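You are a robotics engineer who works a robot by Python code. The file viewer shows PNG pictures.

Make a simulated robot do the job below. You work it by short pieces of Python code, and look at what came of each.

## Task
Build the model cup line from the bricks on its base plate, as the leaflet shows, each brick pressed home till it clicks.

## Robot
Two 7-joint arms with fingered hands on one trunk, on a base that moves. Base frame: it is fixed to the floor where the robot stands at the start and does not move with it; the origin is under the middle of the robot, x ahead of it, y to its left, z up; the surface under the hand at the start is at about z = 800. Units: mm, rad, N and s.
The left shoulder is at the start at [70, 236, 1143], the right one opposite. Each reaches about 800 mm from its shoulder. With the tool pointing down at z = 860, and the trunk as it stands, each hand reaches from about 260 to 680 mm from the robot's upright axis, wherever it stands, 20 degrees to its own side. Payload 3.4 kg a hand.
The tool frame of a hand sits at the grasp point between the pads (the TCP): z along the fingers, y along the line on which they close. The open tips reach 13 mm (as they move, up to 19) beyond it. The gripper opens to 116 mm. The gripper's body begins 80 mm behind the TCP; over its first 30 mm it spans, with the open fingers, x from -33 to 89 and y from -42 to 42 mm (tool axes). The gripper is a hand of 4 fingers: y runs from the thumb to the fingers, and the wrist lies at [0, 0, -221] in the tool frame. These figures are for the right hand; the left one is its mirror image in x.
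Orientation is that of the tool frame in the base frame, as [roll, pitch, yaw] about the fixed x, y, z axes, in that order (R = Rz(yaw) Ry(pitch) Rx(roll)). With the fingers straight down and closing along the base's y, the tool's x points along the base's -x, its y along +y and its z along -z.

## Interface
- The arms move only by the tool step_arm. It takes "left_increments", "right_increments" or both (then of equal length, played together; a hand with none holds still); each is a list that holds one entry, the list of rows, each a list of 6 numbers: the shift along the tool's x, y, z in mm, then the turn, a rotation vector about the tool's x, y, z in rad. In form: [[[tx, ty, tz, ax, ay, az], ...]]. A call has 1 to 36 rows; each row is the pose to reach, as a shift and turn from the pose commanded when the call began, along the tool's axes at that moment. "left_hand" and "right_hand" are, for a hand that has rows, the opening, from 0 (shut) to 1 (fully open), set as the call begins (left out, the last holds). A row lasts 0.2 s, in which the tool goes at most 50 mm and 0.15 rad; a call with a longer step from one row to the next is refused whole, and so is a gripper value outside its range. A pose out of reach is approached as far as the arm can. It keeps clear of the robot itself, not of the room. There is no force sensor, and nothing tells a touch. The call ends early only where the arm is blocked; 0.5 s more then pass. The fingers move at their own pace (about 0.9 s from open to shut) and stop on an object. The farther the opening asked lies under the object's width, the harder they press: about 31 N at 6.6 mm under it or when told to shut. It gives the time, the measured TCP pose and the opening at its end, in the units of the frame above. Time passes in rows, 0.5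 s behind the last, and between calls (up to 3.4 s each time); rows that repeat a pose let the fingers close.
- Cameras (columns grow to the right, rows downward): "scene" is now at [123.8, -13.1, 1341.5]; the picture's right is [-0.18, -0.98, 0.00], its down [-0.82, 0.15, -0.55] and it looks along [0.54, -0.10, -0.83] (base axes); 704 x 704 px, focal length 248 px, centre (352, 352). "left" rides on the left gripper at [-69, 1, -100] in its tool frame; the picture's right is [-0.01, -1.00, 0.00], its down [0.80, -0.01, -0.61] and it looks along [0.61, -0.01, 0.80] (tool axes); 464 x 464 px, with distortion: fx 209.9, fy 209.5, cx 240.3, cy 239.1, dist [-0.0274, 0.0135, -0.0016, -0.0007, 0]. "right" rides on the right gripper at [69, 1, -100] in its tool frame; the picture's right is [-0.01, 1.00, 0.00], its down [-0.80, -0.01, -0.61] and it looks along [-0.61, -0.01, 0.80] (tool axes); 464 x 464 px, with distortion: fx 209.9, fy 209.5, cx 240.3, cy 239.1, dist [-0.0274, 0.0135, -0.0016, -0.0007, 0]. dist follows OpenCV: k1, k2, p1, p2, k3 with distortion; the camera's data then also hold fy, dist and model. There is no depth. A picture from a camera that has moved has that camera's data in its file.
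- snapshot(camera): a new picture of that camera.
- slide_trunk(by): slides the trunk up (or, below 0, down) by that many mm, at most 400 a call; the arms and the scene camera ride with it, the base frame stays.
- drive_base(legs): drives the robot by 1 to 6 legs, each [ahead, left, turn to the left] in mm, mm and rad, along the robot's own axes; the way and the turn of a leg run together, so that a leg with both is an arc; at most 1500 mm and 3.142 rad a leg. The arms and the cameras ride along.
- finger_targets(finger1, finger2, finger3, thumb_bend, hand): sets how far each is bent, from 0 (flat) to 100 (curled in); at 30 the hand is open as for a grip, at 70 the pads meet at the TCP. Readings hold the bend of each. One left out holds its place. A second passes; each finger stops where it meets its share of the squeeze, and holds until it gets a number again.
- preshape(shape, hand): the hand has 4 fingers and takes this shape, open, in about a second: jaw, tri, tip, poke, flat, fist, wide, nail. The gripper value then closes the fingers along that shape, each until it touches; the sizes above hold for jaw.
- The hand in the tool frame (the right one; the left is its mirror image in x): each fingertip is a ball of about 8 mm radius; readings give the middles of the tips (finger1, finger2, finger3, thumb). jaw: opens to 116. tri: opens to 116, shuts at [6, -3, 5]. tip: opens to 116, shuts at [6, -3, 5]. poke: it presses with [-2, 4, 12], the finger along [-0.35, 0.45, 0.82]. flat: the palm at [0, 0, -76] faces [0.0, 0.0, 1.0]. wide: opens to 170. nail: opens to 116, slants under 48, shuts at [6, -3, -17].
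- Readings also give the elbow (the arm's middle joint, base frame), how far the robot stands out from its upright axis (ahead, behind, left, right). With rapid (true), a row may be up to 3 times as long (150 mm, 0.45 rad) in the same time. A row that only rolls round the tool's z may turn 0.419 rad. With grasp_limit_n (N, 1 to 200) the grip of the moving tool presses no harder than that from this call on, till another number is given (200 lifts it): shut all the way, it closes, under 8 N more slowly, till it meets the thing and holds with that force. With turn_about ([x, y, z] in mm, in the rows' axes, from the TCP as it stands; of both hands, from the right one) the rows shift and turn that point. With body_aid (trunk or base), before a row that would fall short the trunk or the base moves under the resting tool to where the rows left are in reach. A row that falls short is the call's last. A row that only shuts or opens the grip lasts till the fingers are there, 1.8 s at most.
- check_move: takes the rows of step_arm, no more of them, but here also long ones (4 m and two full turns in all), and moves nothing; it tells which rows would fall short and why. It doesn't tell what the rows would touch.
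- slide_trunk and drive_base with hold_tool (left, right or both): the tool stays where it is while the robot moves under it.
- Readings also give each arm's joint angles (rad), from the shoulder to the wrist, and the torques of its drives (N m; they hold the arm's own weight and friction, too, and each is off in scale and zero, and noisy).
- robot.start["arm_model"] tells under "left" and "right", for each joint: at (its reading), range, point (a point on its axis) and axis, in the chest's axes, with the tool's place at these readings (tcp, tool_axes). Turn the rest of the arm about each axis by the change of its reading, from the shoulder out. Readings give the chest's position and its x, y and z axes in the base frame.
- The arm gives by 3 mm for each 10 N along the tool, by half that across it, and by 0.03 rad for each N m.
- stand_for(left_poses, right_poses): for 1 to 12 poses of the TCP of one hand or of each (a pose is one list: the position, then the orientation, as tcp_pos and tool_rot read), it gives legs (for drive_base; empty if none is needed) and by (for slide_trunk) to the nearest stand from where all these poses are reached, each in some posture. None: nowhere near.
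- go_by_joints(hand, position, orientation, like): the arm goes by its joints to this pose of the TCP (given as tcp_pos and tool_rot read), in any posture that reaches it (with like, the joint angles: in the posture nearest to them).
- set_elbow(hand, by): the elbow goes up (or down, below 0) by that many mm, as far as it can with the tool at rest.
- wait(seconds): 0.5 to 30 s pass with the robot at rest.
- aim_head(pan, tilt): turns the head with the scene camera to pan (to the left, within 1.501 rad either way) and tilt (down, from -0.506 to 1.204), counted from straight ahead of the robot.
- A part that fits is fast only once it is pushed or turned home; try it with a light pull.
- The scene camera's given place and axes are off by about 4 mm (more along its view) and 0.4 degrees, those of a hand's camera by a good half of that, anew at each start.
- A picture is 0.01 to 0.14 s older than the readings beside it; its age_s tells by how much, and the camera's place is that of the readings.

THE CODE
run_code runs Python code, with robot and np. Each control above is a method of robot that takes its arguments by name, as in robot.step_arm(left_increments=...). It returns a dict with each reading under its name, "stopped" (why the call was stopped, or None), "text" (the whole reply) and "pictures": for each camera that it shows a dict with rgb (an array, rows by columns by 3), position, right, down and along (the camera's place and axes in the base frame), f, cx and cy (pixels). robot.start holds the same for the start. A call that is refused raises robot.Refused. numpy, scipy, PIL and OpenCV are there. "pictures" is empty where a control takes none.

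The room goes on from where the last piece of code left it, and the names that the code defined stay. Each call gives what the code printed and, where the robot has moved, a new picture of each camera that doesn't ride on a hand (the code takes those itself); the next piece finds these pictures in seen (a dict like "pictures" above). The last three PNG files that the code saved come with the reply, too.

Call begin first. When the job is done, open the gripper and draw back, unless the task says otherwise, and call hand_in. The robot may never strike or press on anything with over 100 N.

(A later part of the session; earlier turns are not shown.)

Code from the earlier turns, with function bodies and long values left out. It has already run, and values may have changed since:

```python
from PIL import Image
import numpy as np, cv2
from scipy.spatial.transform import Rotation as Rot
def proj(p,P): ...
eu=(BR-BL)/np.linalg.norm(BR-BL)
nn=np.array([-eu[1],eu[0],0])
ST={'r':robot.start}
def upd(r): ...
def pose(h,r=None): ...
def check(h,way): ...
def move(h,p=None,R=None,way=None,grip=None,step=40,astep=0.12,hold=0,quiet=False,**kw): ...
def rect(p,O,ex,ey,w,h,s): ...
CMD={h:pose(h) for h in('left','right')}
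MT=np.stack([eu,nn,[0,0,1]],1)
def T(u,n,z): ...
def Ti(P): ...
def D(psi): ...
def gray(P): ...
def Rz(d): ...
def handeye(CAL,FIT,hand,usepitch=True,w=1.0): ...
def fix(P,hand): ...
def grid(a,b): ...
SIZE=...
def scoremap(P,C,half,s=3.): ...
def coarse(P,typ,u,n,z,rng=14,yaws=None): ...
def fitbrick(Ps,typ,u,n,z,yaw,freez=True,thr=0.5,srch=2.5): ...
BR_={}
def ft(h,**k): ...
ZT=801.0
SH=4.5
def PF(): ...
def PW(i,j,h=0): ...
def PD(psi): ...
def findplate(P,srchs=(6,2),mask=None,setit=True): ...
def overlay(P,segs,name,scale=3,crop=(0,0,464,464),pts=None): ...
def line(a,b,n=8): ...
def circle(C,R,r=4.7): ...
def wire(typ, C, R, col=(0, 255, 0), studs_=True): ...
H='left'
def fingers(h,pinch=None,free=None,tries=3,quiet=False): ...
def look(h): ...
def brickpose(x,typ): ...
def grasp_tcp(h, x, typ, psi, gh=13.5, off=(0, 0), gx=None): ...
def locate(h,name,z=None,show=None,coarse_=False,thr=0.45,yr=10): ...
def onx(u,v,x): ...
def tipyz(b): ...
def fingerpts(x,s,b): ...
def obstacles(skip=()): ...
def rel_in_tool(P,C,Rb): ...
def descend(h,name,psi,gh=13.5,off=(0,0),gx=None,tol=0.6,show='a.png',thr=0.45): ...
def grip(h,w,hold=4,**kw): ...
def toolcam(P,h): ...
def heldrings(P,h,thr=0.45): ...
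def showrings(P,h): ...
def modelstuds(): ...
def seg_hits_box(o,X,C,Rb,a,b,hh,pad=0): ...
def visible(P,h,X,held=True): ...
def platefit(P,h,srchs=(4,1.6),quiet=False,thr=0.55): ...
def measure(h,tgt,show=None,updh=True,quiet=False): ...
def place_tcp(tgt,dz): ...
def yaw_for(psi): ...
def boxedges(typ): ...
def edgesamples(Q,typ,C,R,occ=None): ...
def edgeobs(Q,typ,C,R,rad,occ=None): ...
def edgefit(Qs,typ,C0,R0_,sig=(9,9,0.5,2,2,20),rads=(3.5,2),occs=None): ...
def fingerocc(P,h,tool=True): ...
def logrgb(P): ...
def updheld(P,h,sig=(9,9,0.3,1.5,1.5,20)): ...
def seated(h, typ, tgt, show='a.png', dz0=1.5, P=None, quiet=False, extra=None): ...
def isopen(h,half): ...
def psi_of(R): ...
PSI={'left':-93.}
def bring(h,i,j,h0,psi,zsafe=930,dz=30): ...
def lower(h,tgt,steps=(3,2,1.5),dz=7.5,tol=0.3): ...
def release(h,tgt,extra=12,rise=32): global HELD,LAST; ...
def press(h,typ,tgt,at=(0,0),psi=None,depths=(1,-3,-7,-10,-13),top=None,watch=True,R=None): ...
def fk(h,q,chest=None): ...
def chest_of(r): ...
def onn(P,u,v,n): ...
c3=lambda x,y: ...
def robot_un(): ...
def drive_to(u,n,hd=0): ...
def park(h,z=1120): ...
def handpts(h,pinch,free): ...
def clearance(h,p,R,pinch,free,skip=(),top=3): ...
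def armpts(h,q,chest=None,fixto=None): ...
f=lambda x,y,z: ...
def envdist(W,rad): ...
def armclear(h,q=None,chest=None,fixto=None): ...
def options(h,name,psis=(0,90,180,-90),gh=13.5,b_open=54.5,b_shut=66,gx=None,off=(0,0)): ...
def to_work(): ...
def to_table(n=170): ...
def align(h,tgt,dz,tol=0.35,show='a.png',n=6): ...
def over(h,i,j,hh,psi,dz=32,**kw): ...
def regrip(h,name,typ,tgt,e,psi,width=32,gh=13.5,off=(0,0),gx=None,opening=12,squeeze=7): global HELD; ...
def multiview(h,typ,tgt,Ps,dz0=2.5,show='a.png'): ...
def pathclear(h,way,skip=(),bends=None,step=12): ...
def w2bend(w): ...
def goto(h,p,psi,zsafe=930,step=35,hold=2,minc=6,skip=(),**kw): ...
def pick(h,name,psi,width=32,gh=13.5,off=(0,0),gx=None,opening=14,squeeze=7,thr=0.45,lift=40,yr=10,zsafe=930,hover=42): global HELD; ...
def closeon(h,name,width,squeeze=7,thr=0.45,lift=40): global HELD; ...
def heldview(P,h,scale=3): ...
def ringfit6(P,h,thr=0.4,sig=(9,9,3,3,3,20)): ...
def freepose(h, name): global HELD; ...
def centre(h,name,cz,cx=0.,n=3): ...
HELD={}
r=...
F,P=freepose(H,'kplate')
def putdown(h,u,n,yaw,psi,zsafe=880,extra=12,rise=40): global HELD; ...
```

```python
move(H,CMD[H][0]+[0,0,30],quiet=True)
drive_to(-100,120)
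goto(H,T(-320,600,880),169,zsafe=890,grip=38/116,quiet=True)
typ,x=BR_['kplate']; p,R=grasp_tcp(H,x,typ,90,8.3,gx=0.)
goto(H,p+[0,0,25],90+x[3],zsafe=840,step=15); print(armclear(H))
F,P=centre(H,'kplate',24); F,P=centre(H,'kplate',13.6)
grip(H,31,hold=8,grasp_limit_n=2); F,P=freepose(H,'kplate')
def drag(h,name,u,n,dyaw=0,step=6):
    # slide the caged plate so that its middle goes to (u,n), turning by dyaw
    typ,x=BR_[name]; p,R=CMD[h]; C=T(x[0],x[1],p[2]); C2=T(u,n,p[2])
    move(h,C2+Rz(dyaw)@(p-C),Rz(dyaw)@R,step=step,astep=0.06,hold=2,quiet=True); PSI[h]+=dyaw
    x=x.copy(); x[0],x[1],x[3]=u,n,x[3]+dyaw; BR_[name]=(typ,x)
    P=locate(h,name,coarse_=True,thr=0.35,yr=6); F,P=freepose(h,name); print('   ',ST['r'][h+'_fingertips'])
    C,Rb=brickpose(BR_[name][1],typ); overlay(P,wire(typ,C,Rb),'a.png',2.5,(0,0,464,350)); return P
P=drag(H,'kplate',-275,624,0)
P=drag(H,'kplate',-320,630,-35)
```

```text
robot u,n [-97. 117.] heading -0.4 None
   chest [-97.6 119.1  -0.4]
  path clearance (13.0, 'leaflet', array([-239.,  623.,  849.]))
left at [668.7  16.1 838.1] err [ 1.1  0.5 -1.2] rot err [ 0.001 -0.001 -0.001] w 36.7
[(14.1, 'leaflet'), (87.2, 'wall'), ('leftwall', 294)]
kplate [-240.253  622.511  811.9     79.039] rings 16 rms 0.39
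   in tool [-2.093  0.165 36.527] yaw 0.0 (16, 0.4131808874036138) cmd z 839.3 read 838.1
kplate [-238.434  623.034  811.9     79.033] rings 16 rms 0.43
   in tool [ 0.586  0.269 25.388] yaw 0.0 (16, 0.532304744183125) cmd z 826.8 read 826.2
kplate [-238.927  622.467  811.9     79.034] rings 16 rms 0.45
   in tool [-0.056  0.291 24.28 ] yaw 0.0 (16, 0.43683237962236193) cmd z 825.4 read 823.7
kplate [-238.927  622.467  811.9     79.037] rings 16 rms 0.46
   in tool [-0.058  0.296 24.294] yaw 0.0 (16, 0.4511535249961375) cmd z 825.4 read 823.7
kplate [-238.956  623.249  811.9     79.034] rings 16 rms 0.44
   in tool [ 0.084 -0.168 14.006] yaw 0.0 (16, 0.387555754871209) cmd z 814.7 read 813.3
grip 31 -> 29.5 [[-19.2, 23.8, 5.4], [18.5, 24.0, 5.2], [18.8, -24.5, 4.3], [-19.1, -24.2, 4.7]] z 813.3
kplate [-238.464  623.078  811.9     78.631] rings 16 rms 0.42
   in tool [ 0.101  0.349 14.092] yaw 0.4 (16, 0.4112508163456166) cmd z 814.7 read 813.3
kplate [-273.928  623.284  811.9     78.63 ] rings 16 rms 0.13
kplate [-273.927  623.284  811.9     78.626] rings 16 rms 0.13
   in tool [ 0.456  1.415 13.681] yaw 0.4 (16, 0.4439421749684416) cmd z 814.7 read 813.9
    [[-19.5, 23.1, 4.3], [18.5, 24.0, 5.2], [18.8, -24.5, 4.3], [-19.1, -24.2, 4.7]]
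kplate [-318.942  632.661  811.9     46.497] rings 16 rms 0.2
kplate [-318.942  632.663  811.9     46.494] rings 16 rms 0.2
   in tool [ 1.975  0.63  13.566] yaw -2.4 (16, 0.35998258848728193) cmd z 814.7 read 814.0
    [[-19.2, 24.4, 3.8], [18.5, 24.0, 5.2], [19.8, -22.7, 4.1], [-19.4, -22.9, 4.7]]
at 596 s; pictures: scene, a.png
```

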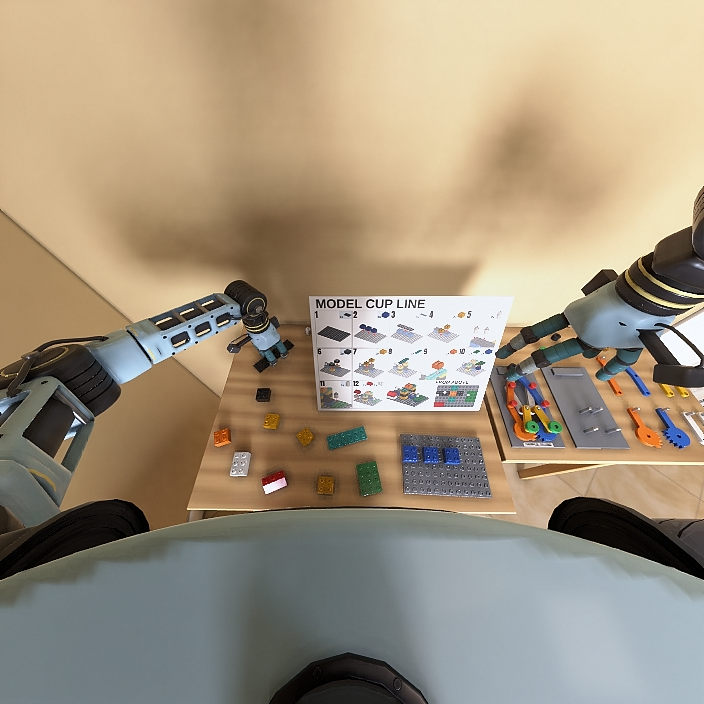

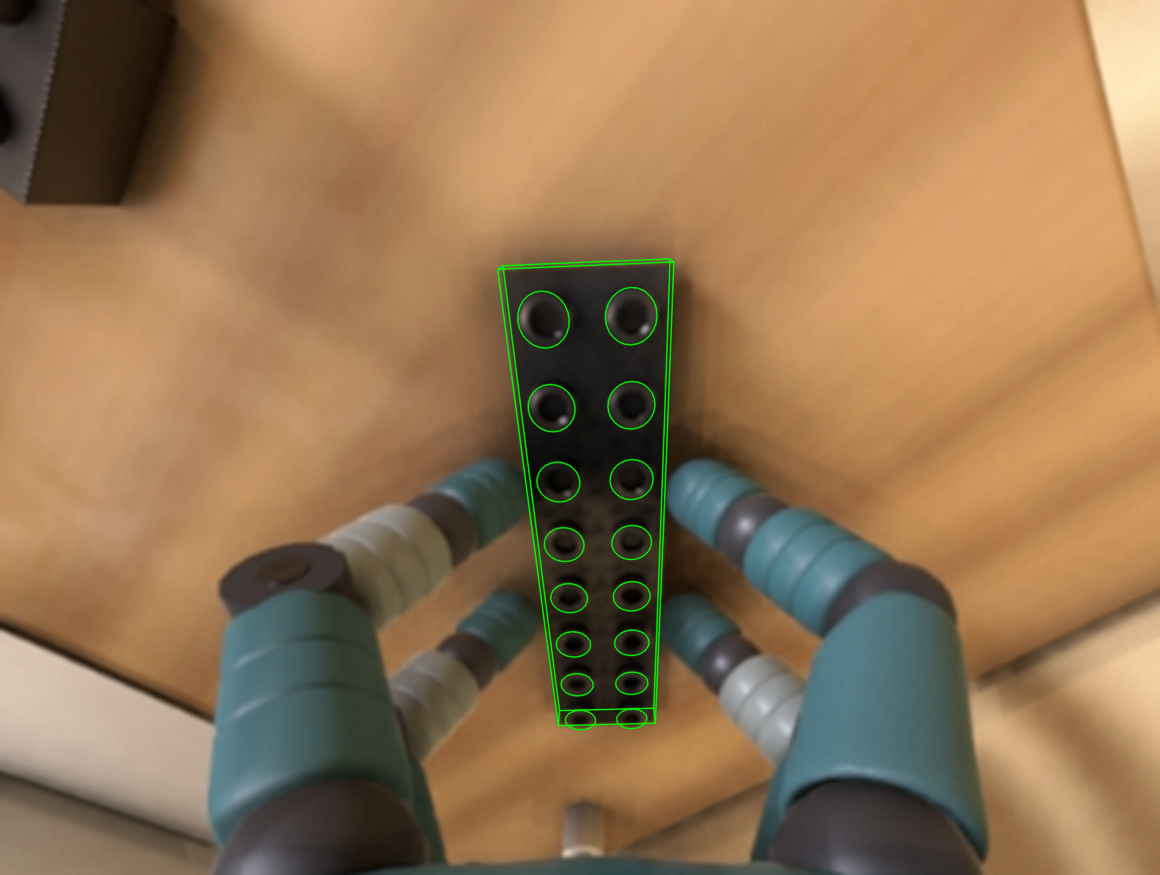

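```python
P=drag(H,'kplate',-355,615,-47.5)
def edgeline(P,A,B,nrm,rad=12):
    # find the table's edge near the segment A-B (table coords, on the top); returns the offsets along nrm
    out=[]
    for t in np.linspace(0,1,9):
        c=np.array(A)*(1-t)+np.array(B)*t; s=np.arange(-rad,rad,0.2)
        G=0
        for k in (-1.5,0,1.5):
            X=np.array([T(c[0]+nrm[0]*q+nrm[1]*k,c[1]+nrm[1]*q-nrm[0]*k,ZT) for q in s]); uv=proj(P,X).astype(np.float32)
            G=G+cv2.remap(P['rgb'].astype(np.float32),uv[None,:,0],uv[None,:,1],cv2.INTER_CUBIC)[0]
        g=np.linalg.norm(G[6:]-G[:-6],axis=1); out.append((c+np.array(nrm)*s[3:-3][g.argmax()]).round(1).tolist())
    return out
Image.fromarray(rect(P,T(-480,700,ZT),eu,-nn,220,170,5)).save('b.png')
print(edgeline(P,(-440,560),(-440,670),(-1,0)))
```

```text
kplate [-354.697  615.815  811.9     -0.225] rings 16 rms 0.34
kplate [-354.693  615.816  811.9     -0.223] rings 16 rms 0.34
   in tool [ 3.5    0.195 13.953] yaw -3.1 (16, 0.44436314918137776) cmd z 814.7 read 815.1
    [[-19.2, 23.6, 4.2], [18.5, 24.0, 5.2], [19.5, -24.1, 4.6], [-19.2, -23.2, 4.2]]
[[-440.4, 560.0], [-442.2, 573.8], [-441.6, 587.5], [-441.0, 601.2], [-440.8, 615.0], [-440.4, 628.8], [-440.0, 642.5], [-439.6, 656.2], [-450.6, 670.0]]
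at 600 s; pictures: scene, a.png, b.png
```

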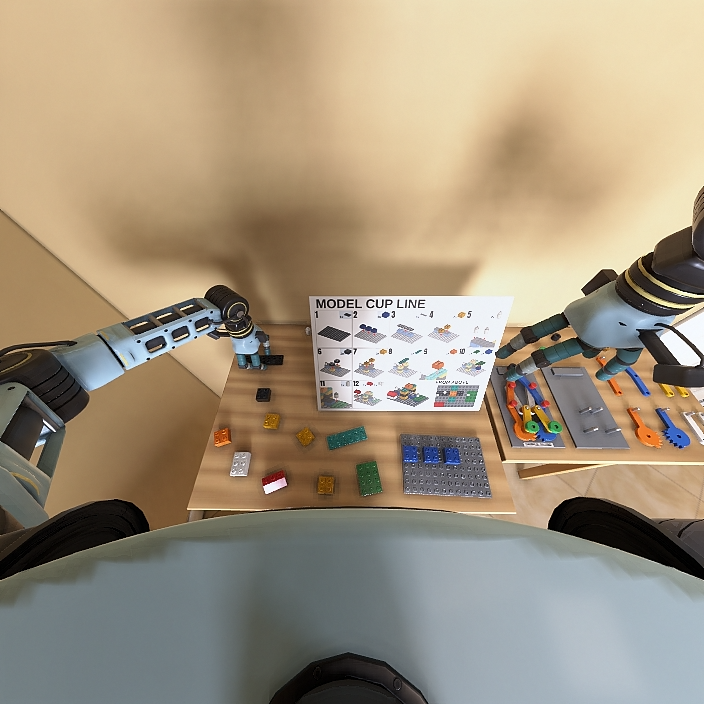

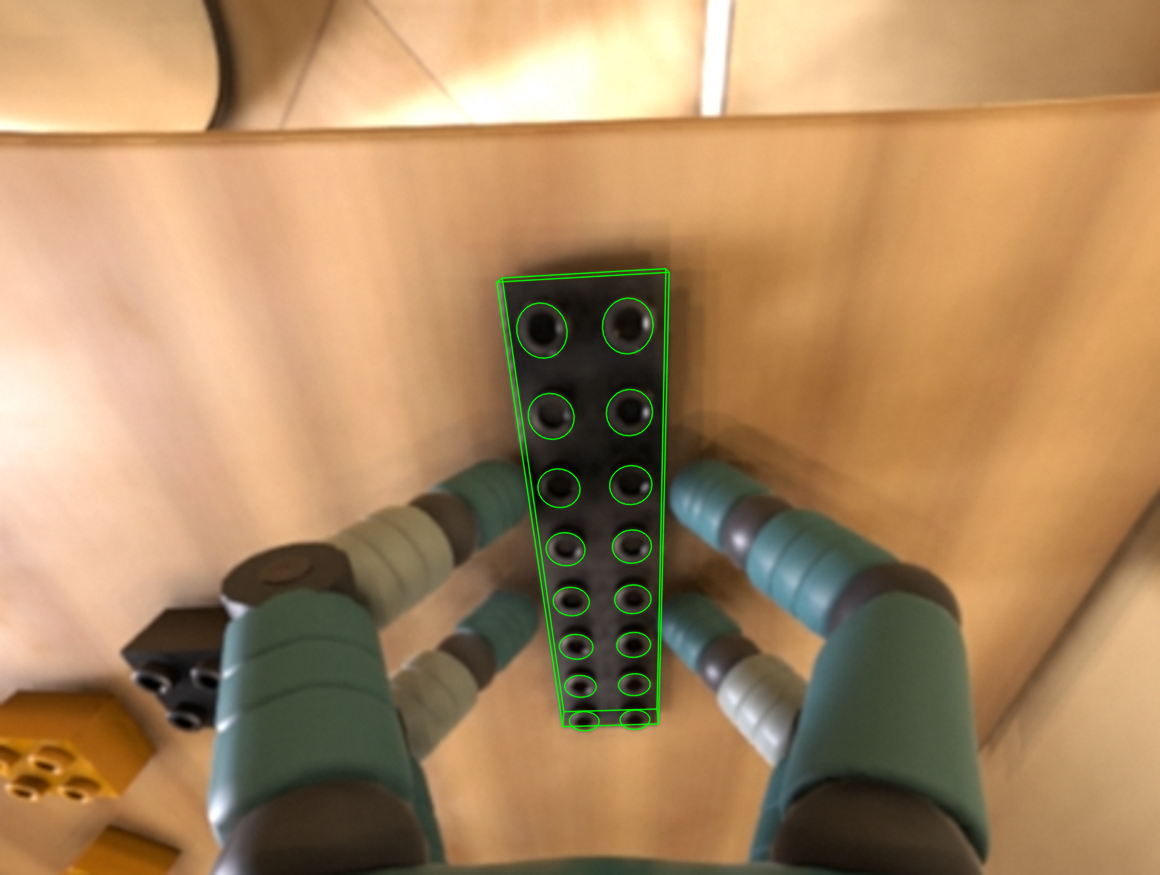

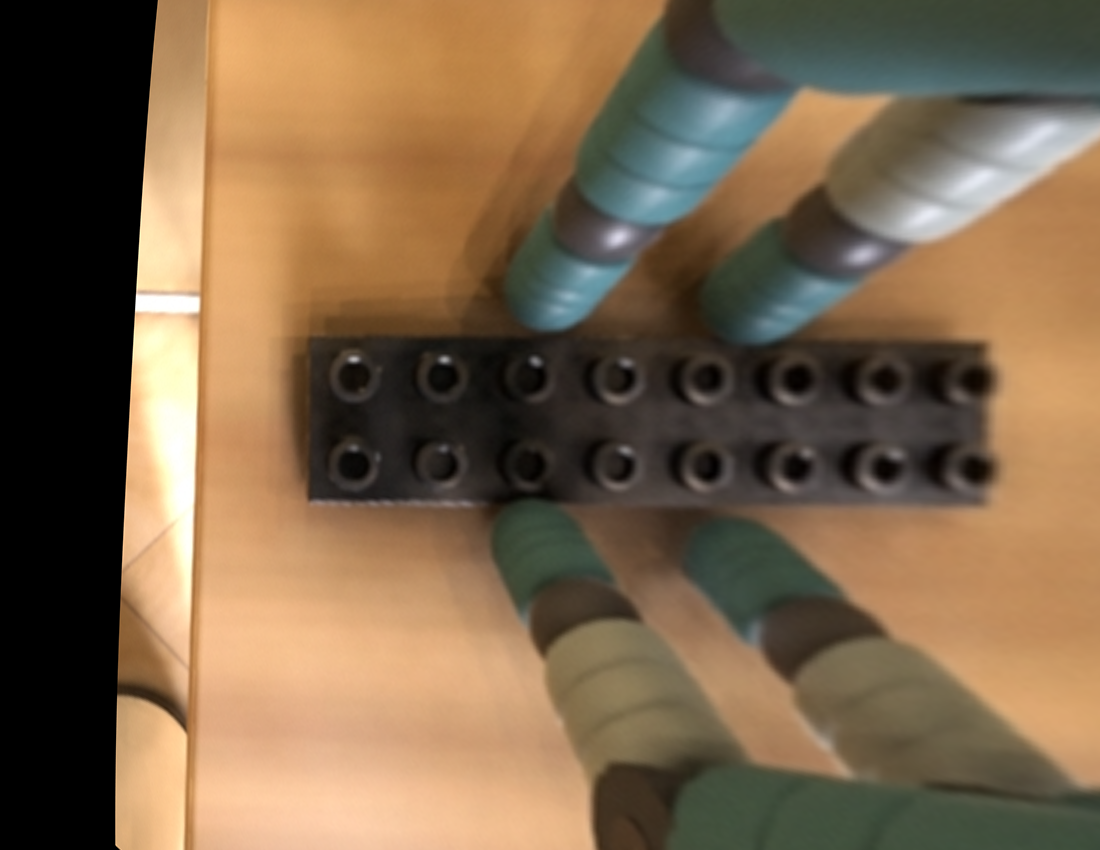

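```python
p,R=CMD[H]; ax=R[:,0]
move(H,p-ax*6,step=3,hold=2,quiet=True)
P=locate(H,'kplate',coarse_=True,thr=0.35,yr=4); F,P=freepose(H,'kplate')
```

```text
kplate [-357.023  616.585  811.9     -2.962] rings 16 rms 0.23
kplate [-357.023  616.581  811.9     -2.961] rings 16 rms 0.23
   in tool [ 7.25   0.393 13.844] yaw -0.4 (16, 0.43833935763864945) cmd z 814.7 read 814.1
at 601 s; pictures: scene
```

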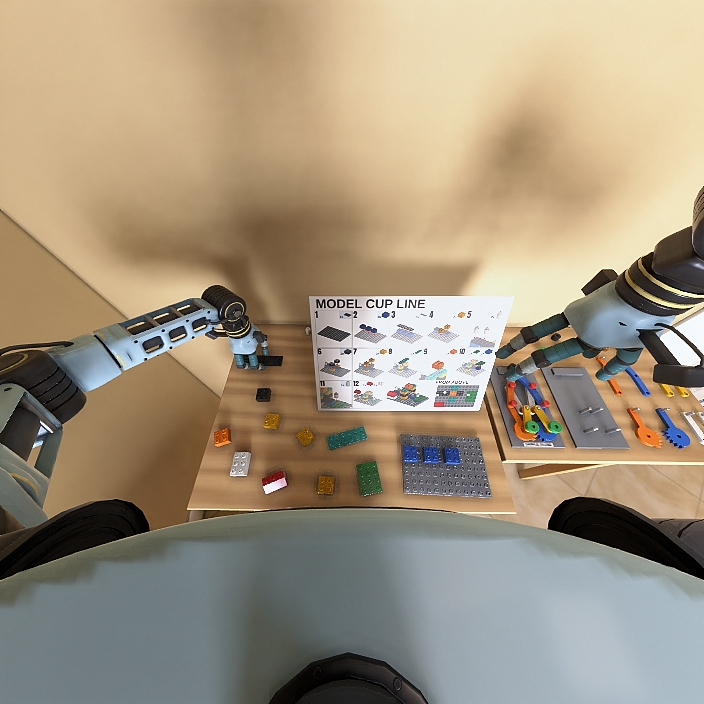

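```python
grip(H,42,grasp_limit_n=200); zc=CMD[H][0][2]
move(H,CMD[H][0]+[0,0,20],step=8,quiet=True)
typ,x=BR_['kplate']; R=D(90+x[3]); C=T(x[0],x[1],zc); p=C+R[:,0]*(64+8+19+6)
print(clearance(H,p,R,68,68,('kplate',)))
move(H,p+[0,0,20],R,grip=6/116,step=15,hold=3,quiet=True); move(H,p,R,step=6,hold=2,quiet=True)
F,P=freepose(H,'kplate')
def pushto(h,name,d):
    typ,x=BR_[name]; p,R=CMD[h]; move(h,p-R[:,0]*d,step=3,hold=2,quiet=True)
    g=Ti(pose(h)[0]-R[:,0]*(19+7.5+SIZE[typ][0]*8)); x=x.copy(); x[:2]=g[:2]; BR_[name]=(typ,x)
    P=locate(h,name,coarse_=True,thr=0.35,yr=4); C,Rb=brickpose(BR_[name][1],typ); overlay(P,wire(typ,C,Rb),'a.png',2.5,(0,0,464,350)); return P
P=pushto(H,'kplate',30); P=pushto(H,'kplate',25)
```

```text
grip 42 -> 41.3 [[-18.7, 29.0, 5.8], [18.6, 29.0, 4.6], [19.1, -29.1, 5.1], [-19.4, -28.8, 4.5]] z 814.0
[(34.6, 'leaflet'), (53.6, 'c1'), (53.8, 'k1')]
kplate [-357.609  616.377  811.9     -2.881] rings 6 rms 0.27
   in tool [-97.343   1.381  13.526] yaw -0.1 (6, 0.41639054700520606) cmd z 814.7 read 814.1
kplate [-377.633  617.179  811.9     -1.855] rings 8 rms 0.19
kplate [-403.586  619.153  811.9     -1.9  ] rings 8 rms 0.51
at 612 s; pictures: scene, a.png
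```

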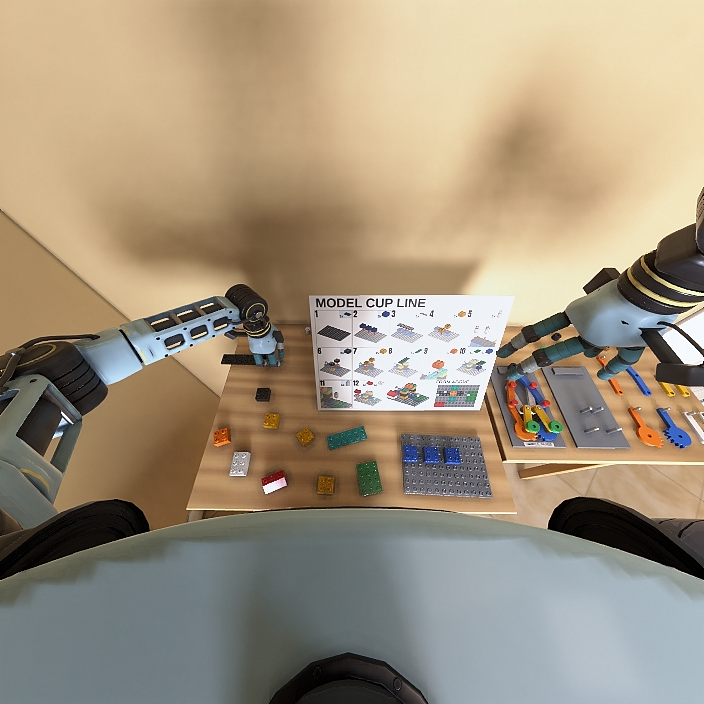

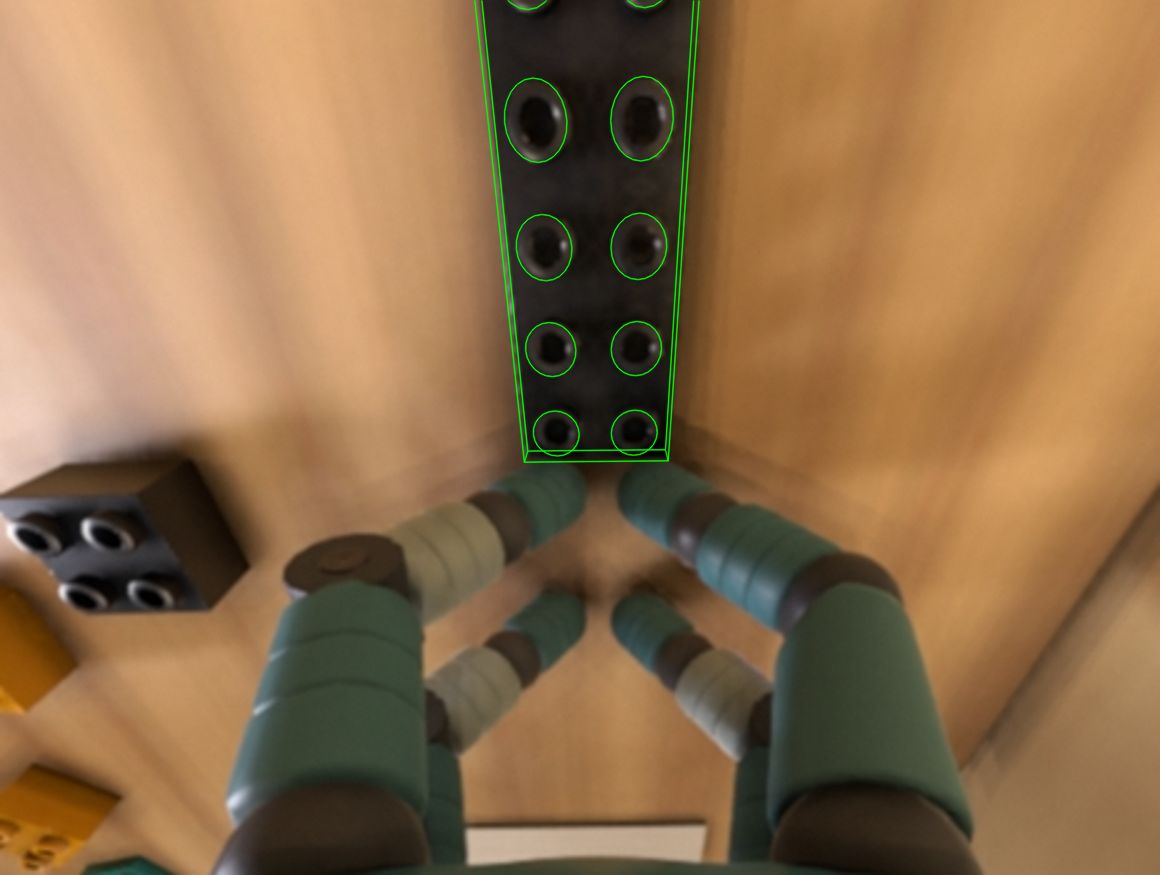

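```python
P=pushto(H,'kplate',17); d=BR_['kplate'][1][0]+429.0; print(d); assert 4<d<12
P=pushto(H,'kplate',d)
p,R=CMD[H]; move(H,p+R[:,0]*5,step=3,quiet=True); move(H,CMD[H][0]+[0,0,45],step=10,quiet=True)
typ,x=BR_['kplate']; p,R=grasp_tcp(H,x,typ,-90,4.0,off=(-40,0),gx=0.)
goto(H,p+[0,0,40],-90+x[3],zsafe=870,grip=44/116,hold=3); print(armclear(H),ST['r']['left_joint angles'])
F,P=freepose(H,'kplate'); print(edgeline(P,(-440.7,565),(-440.7,590),(-1,0),6),edgeline(P,(-440,645),(-440,670),(-1,0),6))
C,Rb=brickpose(BR_['kplate'][1],typ); overlay(P,wire(typ,C,Rb),'a.png',2.5,(0,0,464,350));
```

```text
kplate [-420.381  618.766  811.9     -2.201] rings 8 rms 0.32
8.618546509815872
kplate [-430.395  619.083  811.9     -2.217] rings 8 rms 0.21
left at [744.1 236.3 849.3] err [ 1.4  2.1 -0.7] rot err [-0.002  0.005 -0.002] w 43.9
[(99.6, 'wall'), (243.4, 'leaflet'), ('leftwall', 188)] [1.169, 1.03, -1.515, 1.388, -1.723, 1.25, -2.8]
kplate [-432.038  618.687  811.9     -2.26 ] rings 14 rms 0.23
   in tool [-40.443  -0.079  49.371] yaw 179.9 (14, 0.28928727235074453) cmd z 850.0 read 849.3
[[-443.5, 565.0], [-443.5, 568.1], [-442.9, 571.2], [-442.7, 574.4], [-442.5, 577.5], [-442.5, 580.6], [-441.9, 583.8], [-441.7, 586.9], [-441.7, 590.0]] [[-441.6, 645.0], [-441.4, 648.1], [-441.4, 651.2], [-441.4, 654.4], [-441.2, 657.5], [-441.2, 660.6], [-441.2, 663.8], [-441.0, 666.9], [-441.0, 670.0]]
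at 623 s; pictures: scene, a.png
```

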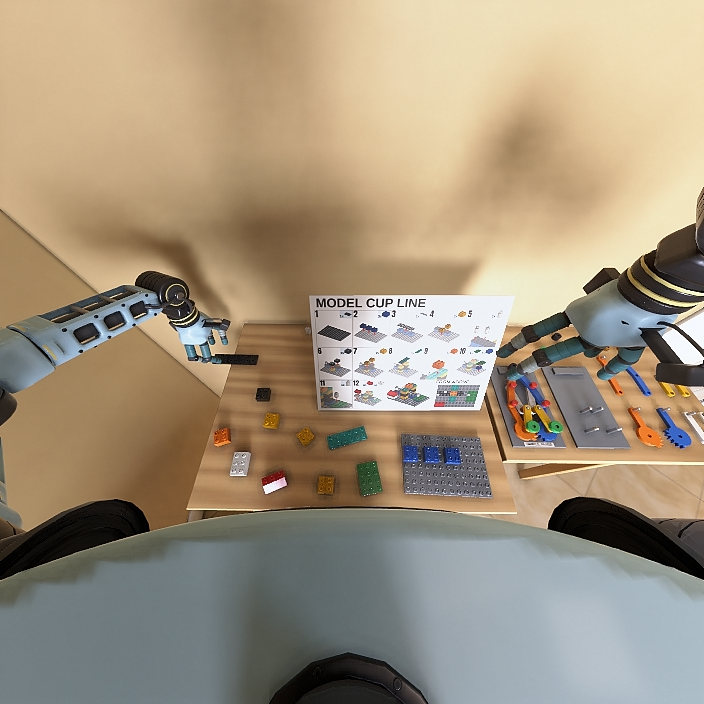

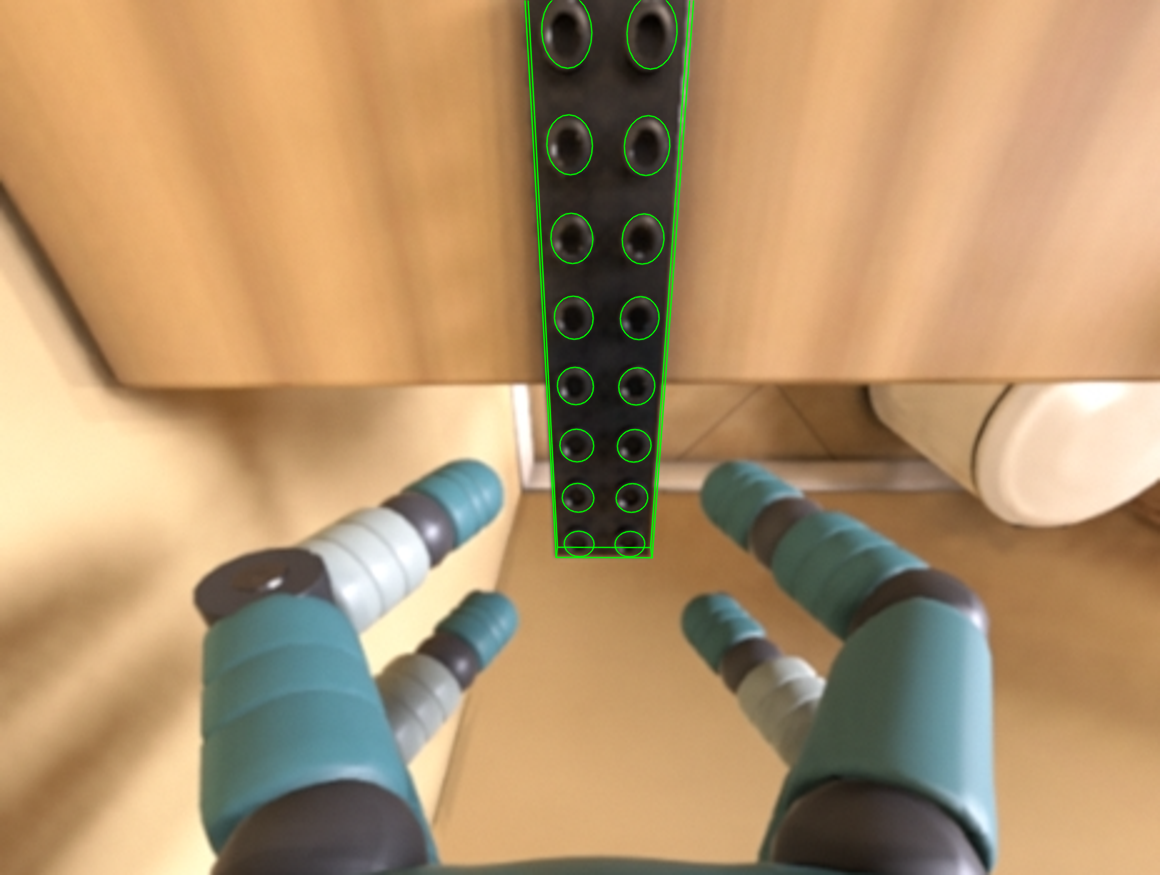

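```python
F,P=centre(H,'kplate',22,-39); F,P=centre(H,'kplate',8.0,-39,n=4)
assert abs(F['c'][2]-8)<0.9 and abs(F['c'][1])<0.9
grip(H,35,hold=3); grip(H,28,hold=5); F,P=freepose(H,'kplate')
HELD=F; HELD['width']=32; print(ringfit6(P,H),HELD['c'])
move(H,CMD[H][0]+[0,0,3],step=1.5,hold=2,quiet=True); P=look(H); print(ringfit6(P,H),HELD['c'],ST['r']['left_fingertips'])
Image.fromarray(heldview(P,H,3)).save('b.png')
```

```text
kplate [-432.041  618.686  811.9     -2.259] rings 14 rms 0.23
   in tool [-40.444  -0.08   49.349] yaw 179.9 (14, 0.2924070272707653) cmd z 850.0 read 849.3
kplate [-430.175  619.675  811.9     -2.261] rings 14 rms 0.32
   in tool [-39.269   0.085  21.518] yaw -180.0 (14, 0.3444325211542285) cmd z 822.7 read 821.4
kplate [-430.173  619.678  811.9     -2.268] rings 14 rms 0.32
   in tool [-39.271   0.078  21.525] yaw -180.0 (14, 0.3341204165756848) cmd z 822.7 read 821.4
kplate [-430.432  619.982  811.9     -2.302] rings 14 rms 0.28
   in tool [-38.559  -0.417   7.678] yaw -180.0 (14, 0.4192716124967356) cmd z 809.1 read 808.8
grip 35 -> 36.0 [[-18.6, 25.6, 4.9], [18.8, 25.5, 4.6], [19.0, -25.9, 4.4], [-19.2, -25.8, 4.4]] z 808.7
grip 28 -> 30.6 [[-18.3, 20.6, 4.6], [18.7, 21.4, 3.8], [19.1, -21.1, 3.2], [-18.9, -21.3, 2.9]] z 808.7
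kplate [-430.599  620.386  811.9     -3.27 ] rings 14 rms 0.61
   in tool [-38.477  -0.187   7.002] yaw -179.0 (14, 0.40876124929455054) cmd z 809.1 read 808.7
(array([-0.019,  0.077, -0.041,  0.646,  0.135, -0.011]), 14, 0.3940387607309178) [-38.459  -0.108   7.04 ]
(array([ 0.034, -0.066, -0.149,  0.208, -0.047,  0.041]), 14, 0.40222137870035507) [-38.49   -0.169   7.192] [[-18.3, 20.6, 4.6], [18.7, 21.4, 3.8], [19.1, -21.1, 3.2], [-18.5, -22.6, 4.3]]
at 630 s; pictures: scene, b.png
```

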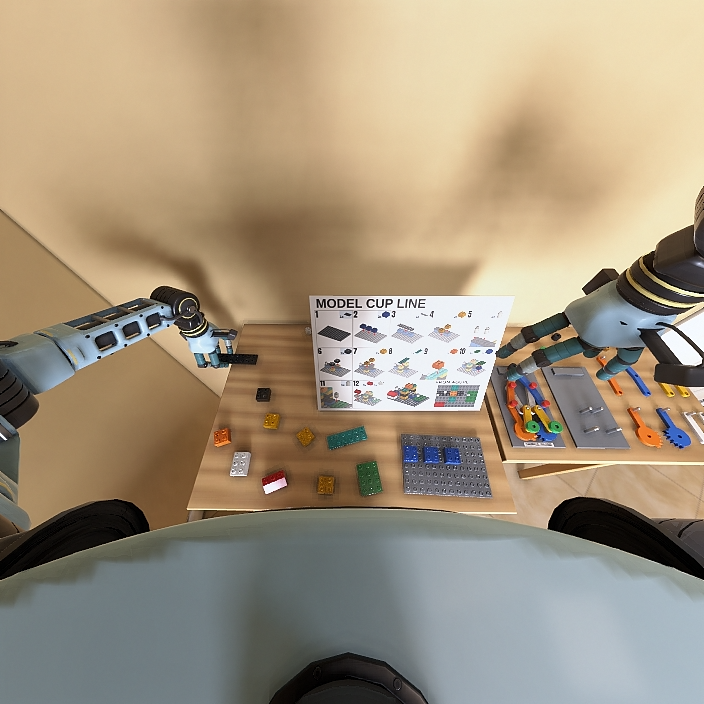

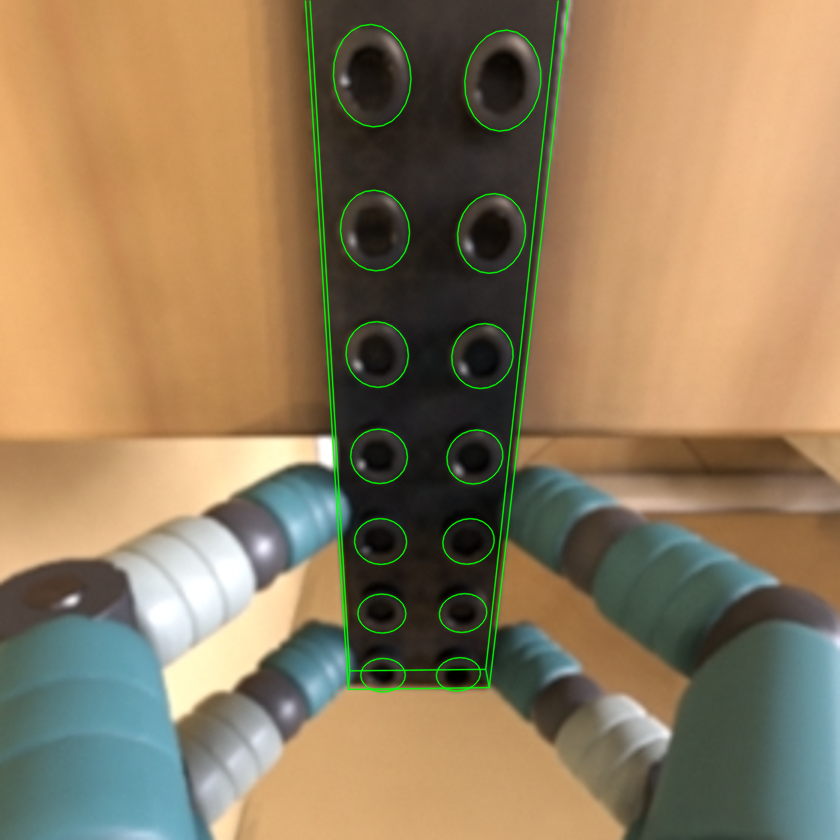

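```python
move(H,CMD[H][0]+[0,0,9],step=3,quiet=True); move(H,CMD[H][0]+T(70,0,0),step=10,hold=3,quiet=True)
upd(robot.wait(seconds=3)); P=look(H); print(ringfit6(P,H),HELD['c'])
assert abs(HELD['c'][2]-7.2)<1
_updheld_edges=updheld
def updheld(P,h,sig=None):
    if SIZE[HELD['typ']][2]<10:
        x,k,rms=ringfit6(P,h)
        if np.abs(x[:3]).max()>0.4 or np.abs(x[3:]).max()>0.5 or rms>0.6: print('  held',HELD['c'].round(2),x.round(1),k,round(rms,2))
    else: _updheld_edges(P,h,*(() if sig is None else (sig,)))
goto(H,T(-370,470,870),-90,zsafe=870,step=20,quiet=True); print(ST['r']['left_joint angles'])
to_work()
P=look(H); updheld(P,H); print(HELD['c'])
tgt=bring(H,4,5,19.2,-90,zsafe=890,dz=25)
```

```text
(array([-0.026, -0.088,  0.056, -0.381, -0.233, -0.028]), 14, 0.3735200774878225) [-38.463  -0.259   7.139]
[1.108, 1.299, -1.587, 2.185, -1.948, 1.274, -2.19]
robot u,n [-100.   44.] heading -0.5 None
   chest [-99.4  41.3  -0.4]
robot u,n [20.  5.] heading -0.6 None
   chest [21.5  7.5 -0.5]
[-38.416  -0.575   7.511]
(4, 5, 19.2, 0) clearance [(-3.7, 'b1'), (3.2, 'b2'), (44.0, 'b3')]
  path clearance (15.4, 'b1', array([ 51., 352., 859.]))
left at [ 313.5 -165.9  859.4] err [-0.6  0.8  0.3] rot err [-0.001  0.002 -0.001] w 30.0
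  held [-38.01  -0.67   8.24] [-0.4 -0.1 -0.7 -0.7  0.4  0.1] 10 0.41
  plate [120.6 332.1 808.3] -3.87 studs 24 / 52 rms 0.23
  brick-target [-0.79 -1.53 23.75] rot [1.6 1.4 0. ] lag z 0.3
at 648 s; pictures: scene, a.png
```

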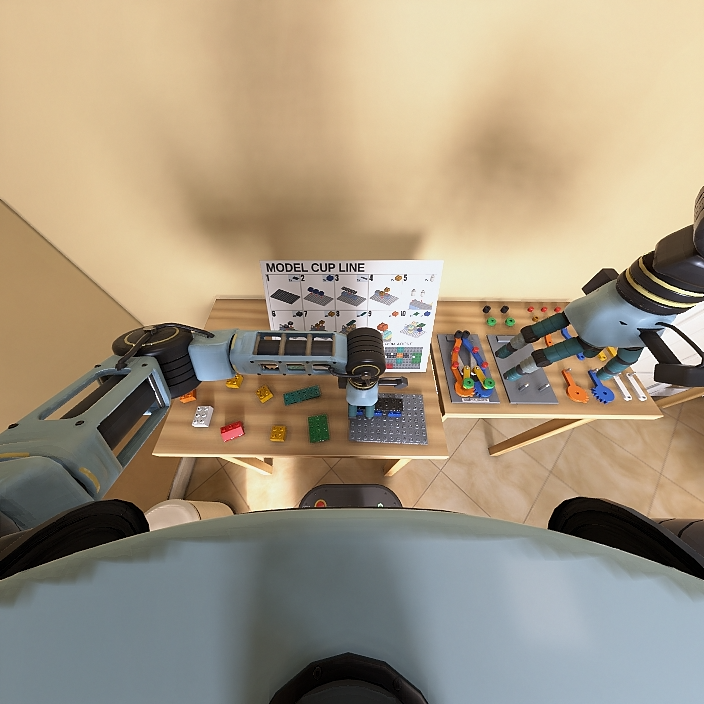

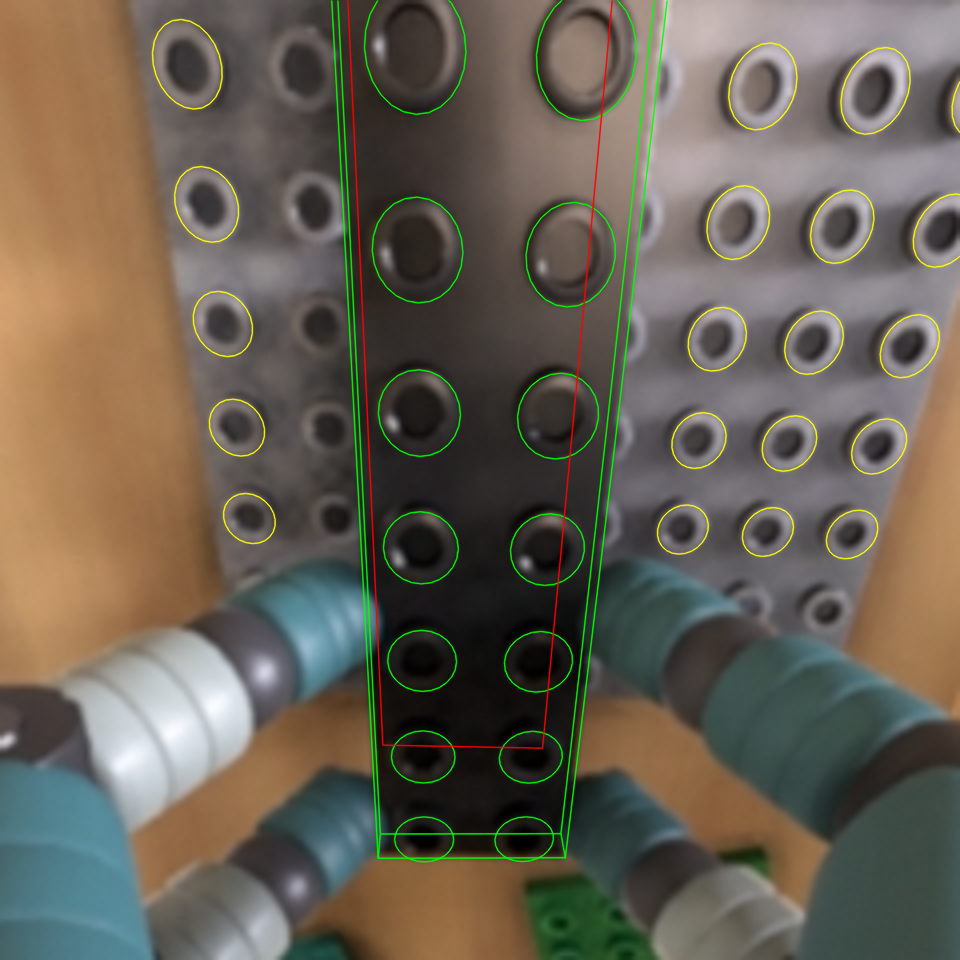

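```python
def align(h,tgt,dz,tol=0.35,show='a.png',n=6):
    big=SIZE[HELD['typ']][2]<10; yt=0.3 if big else 0.6
    for it in range(n):
        e,rv,P=measure(h,tgt,show,quiet=it>0)
        tilt=np.abs(rv[:2]).max()>0.45 and big
        if (np.abs(e[:2]).max()<tol and abs(rv[2])<yt and abs(e[2]-dz)<1.2 and not tilt) or it==n-1: break
        c0,Rp=PF(); p,R=CMD[h]; w=-np.radians(rv)*[0.8*tilt,0.8*tilt,0.8]
        R2=Rot.from_rotvec(Rp@w).as_matrix()@R; g=0.9 if np.abs(e[:2]).max()>1.2 else 0.6
        d=-Rp@np.array([e[0]*g,e[1]*g,(e[2]-dz)*(0.8 if abs(e[2]-dz)>0.8 else 0)])
        move(h,p+R@HELD['c']+d-R2@HELD['c'],R2,step=10,hold=4,quiet=True)
    return e,rv
align(H,tgt,12,tol=0.8,n=3)
e,rv=lower(H,tgt,steps=(2.5,),dz=7.2)
```

```text
plate [120.6 332.1 808.3] -3.87 studs 24 / 52 rms 0.23
  brick-target [-0.75 -1.53 23.8 ] rot [1.6 1.4 0. ] lag z 0.3
  brick-target [-0.83  0.92 14.94] rot [ 0.6  0.1 -0. ] lag z 0.5
  brick-target [-0.9  -0.39 12.5 ] rot [-0.1 -0.1 -0.1] lag z -0.3
  brick-target [-0.88 -0.36 12.54] rot [-0.1 -0.1 -0.1] lag z -0.3
  held [-38.03  -0.71   8.22] [-0.1 -0.  -0.3 -0.1  0.3  0. ] 11 0.61
  plate [120.5 331.7 807.3] -3.85 studs 21 / 50 rms 0.18
  brick-target [-0.11  0.45  8.79] rot [-0.1  0.2 -0.1] lag z 0.5
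  held [-38.15  -0.02   7.9 ] [ 0.1  0.7  0.3 -0.   0.1  0.4] 12 0.64
  brick-target [-0.09  1.07  7.57] rot [-0.1  0.2  0.3] lag z 0.0
  held [-38.14  -0.03   7.92] [-0. -0. -0.  0.  0. -0.] 12 0.66
  brick-target [-0.12  1.07  7.58] rot [-0.1  0.3  0.3] lag z 0.0
  held [-38.2   -0.03   7.76] [ 0.1  0.   0.2  0.1 -0.1 -0. ] 12 0.69
  brick-target [-0.2  -0.05  8.51] rot [-0.1  0.2 -0.2] lag z 2.6
  held [-38.13  -0.03   7.93] [-0.1 -0.  -0.2 -0.1  0.2  0. ] 12 0.68
  brick-target [ 0.66 -0.04  7.5 ] rot [-0.3  0.2  0.1] lag z 1.3
  held [-38.08  -0.03   8.04] [-0.   0.  -0.1  0.   0.1 -0. ] 12 0.7
  brick-target [ 0.41 -0.13  6.83] rot [-0.3  0.3  0.1] lag z 0.8
  held [-38.26  -0.05   7.65] [ 0.2 -0.   0.4  0.  -0.5 -0. ] 12 0.68
  brick-target [-0.56 -0.32  6.77] rot [-0.2 -0.1  0.1] lag z -0.0
  held [-38.18  -0.01   7.82] [-0.1  0.  -0.2  0.1  0.3  0. ] 12 0.67
  brick-target [ 0.23 -0.38  7.15] rot [0.  0.2 0.1] lag z -0.4
  held [-38.2   -0.12   7.76] [ 0.  -0.1  0.1 -0.4 -0.2 -0.1] 12 0.67
  brick-target [ 0.14 -0.6   4.12] rot [-0.6 -0.1  0.1] lag z -0.9
at 660 s; pictures: scene, a.png
```

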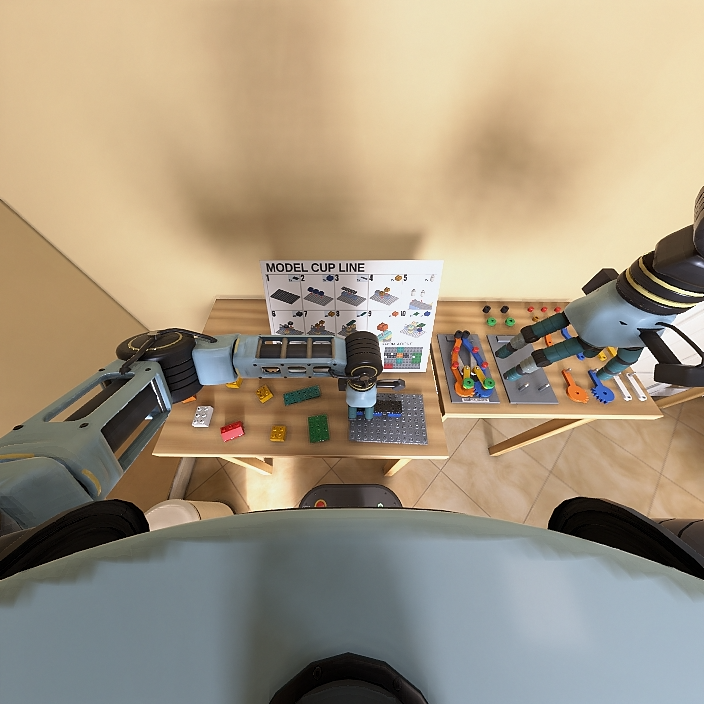

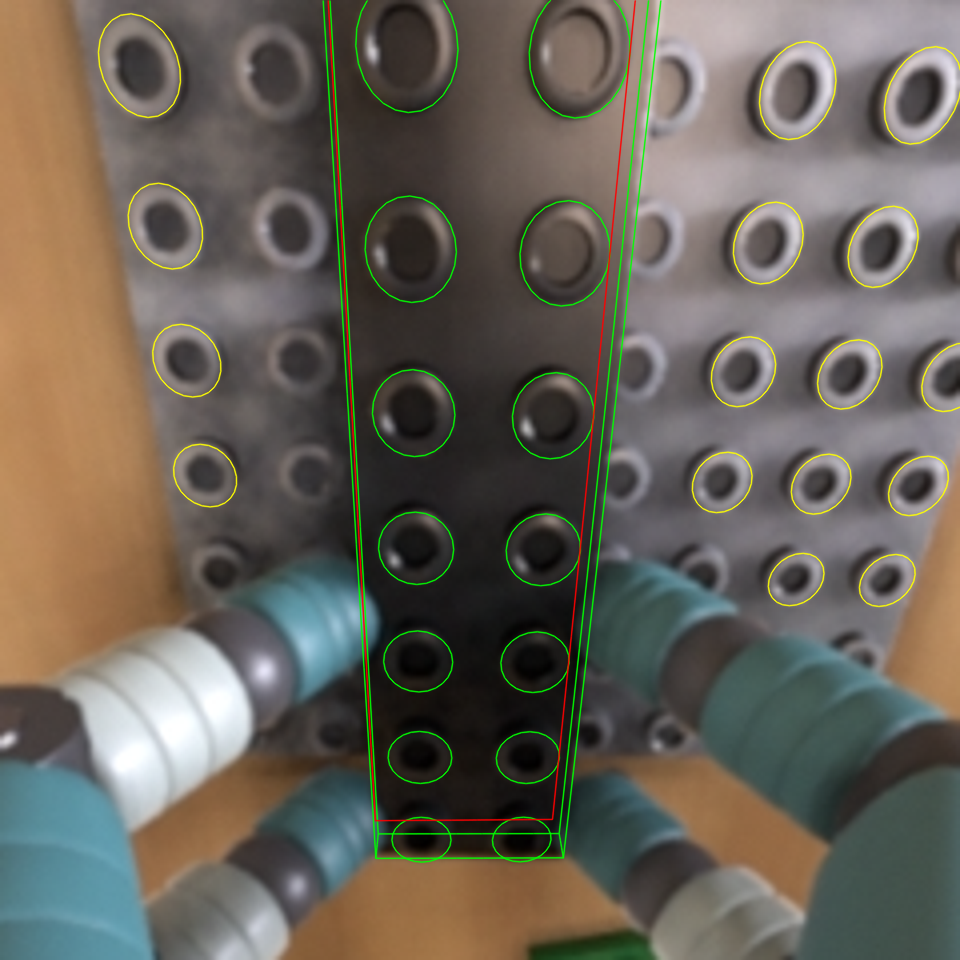

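```python
c0,Rp=PF()
move(H,CMD[H][0]+Rp@[0,0.45,0],hold=4,quiet=True); e,rv,P=measure(H,tgt,'a.png',quiet=True)
for d in (1.2,1.2):
    r=move(H,CMD[H][0]+Rp@[-0.4*e[0],-0.4*e[1],-d],hold=4,quiet=True); e,rv,P=measure(H,tgt,'a.png',quiet=True); print(r['left_joint torques'][:4],r['left_fingertips'])
```

```text
held [-38.18  -0.05   7.8 ] [-0.   0.1 -0.   0.2  0.1  0. ] 12 0.67
  brick-target [-0.03  0.28  4.7 ] rot [-0.2  0.1  0.1] lag z 1.4
  held [-38.1   -0.05   8.02] [-0.1 -0.  -0.2  0.2  0.3 -0.1] 12 0.82
  brick-target [-0.23  0.33  3.1 ] rot [-0.1  0.3  0. ] lag z -0.6
[10.41, -1.72, 5.6, 3.5] [[-18.9, 20.8, 3.6], [18.7, 21.4, 3.8], [19.3, -22.1, 4.2], [-18.5, -22.6, 4.3]]
  held [-38.23  -0.08   7.49] [ 0.1 -0.   0.5 -0.1 -0.4  0.1] 12 0.72
  brick-target [-0.2   0.55  2.91] rot [-0.1 -0.1  0. ] lag z 1.7
[9.46, -1.42, 4.85, 3.52] [[-18.9, 20.8, 3.6], [18.7, 21.4, 3.8], [19.3, -22.1, 4.2], [-18.5, -22.6, 4.3]]
at 663 s; pictures: scene, a.png
```

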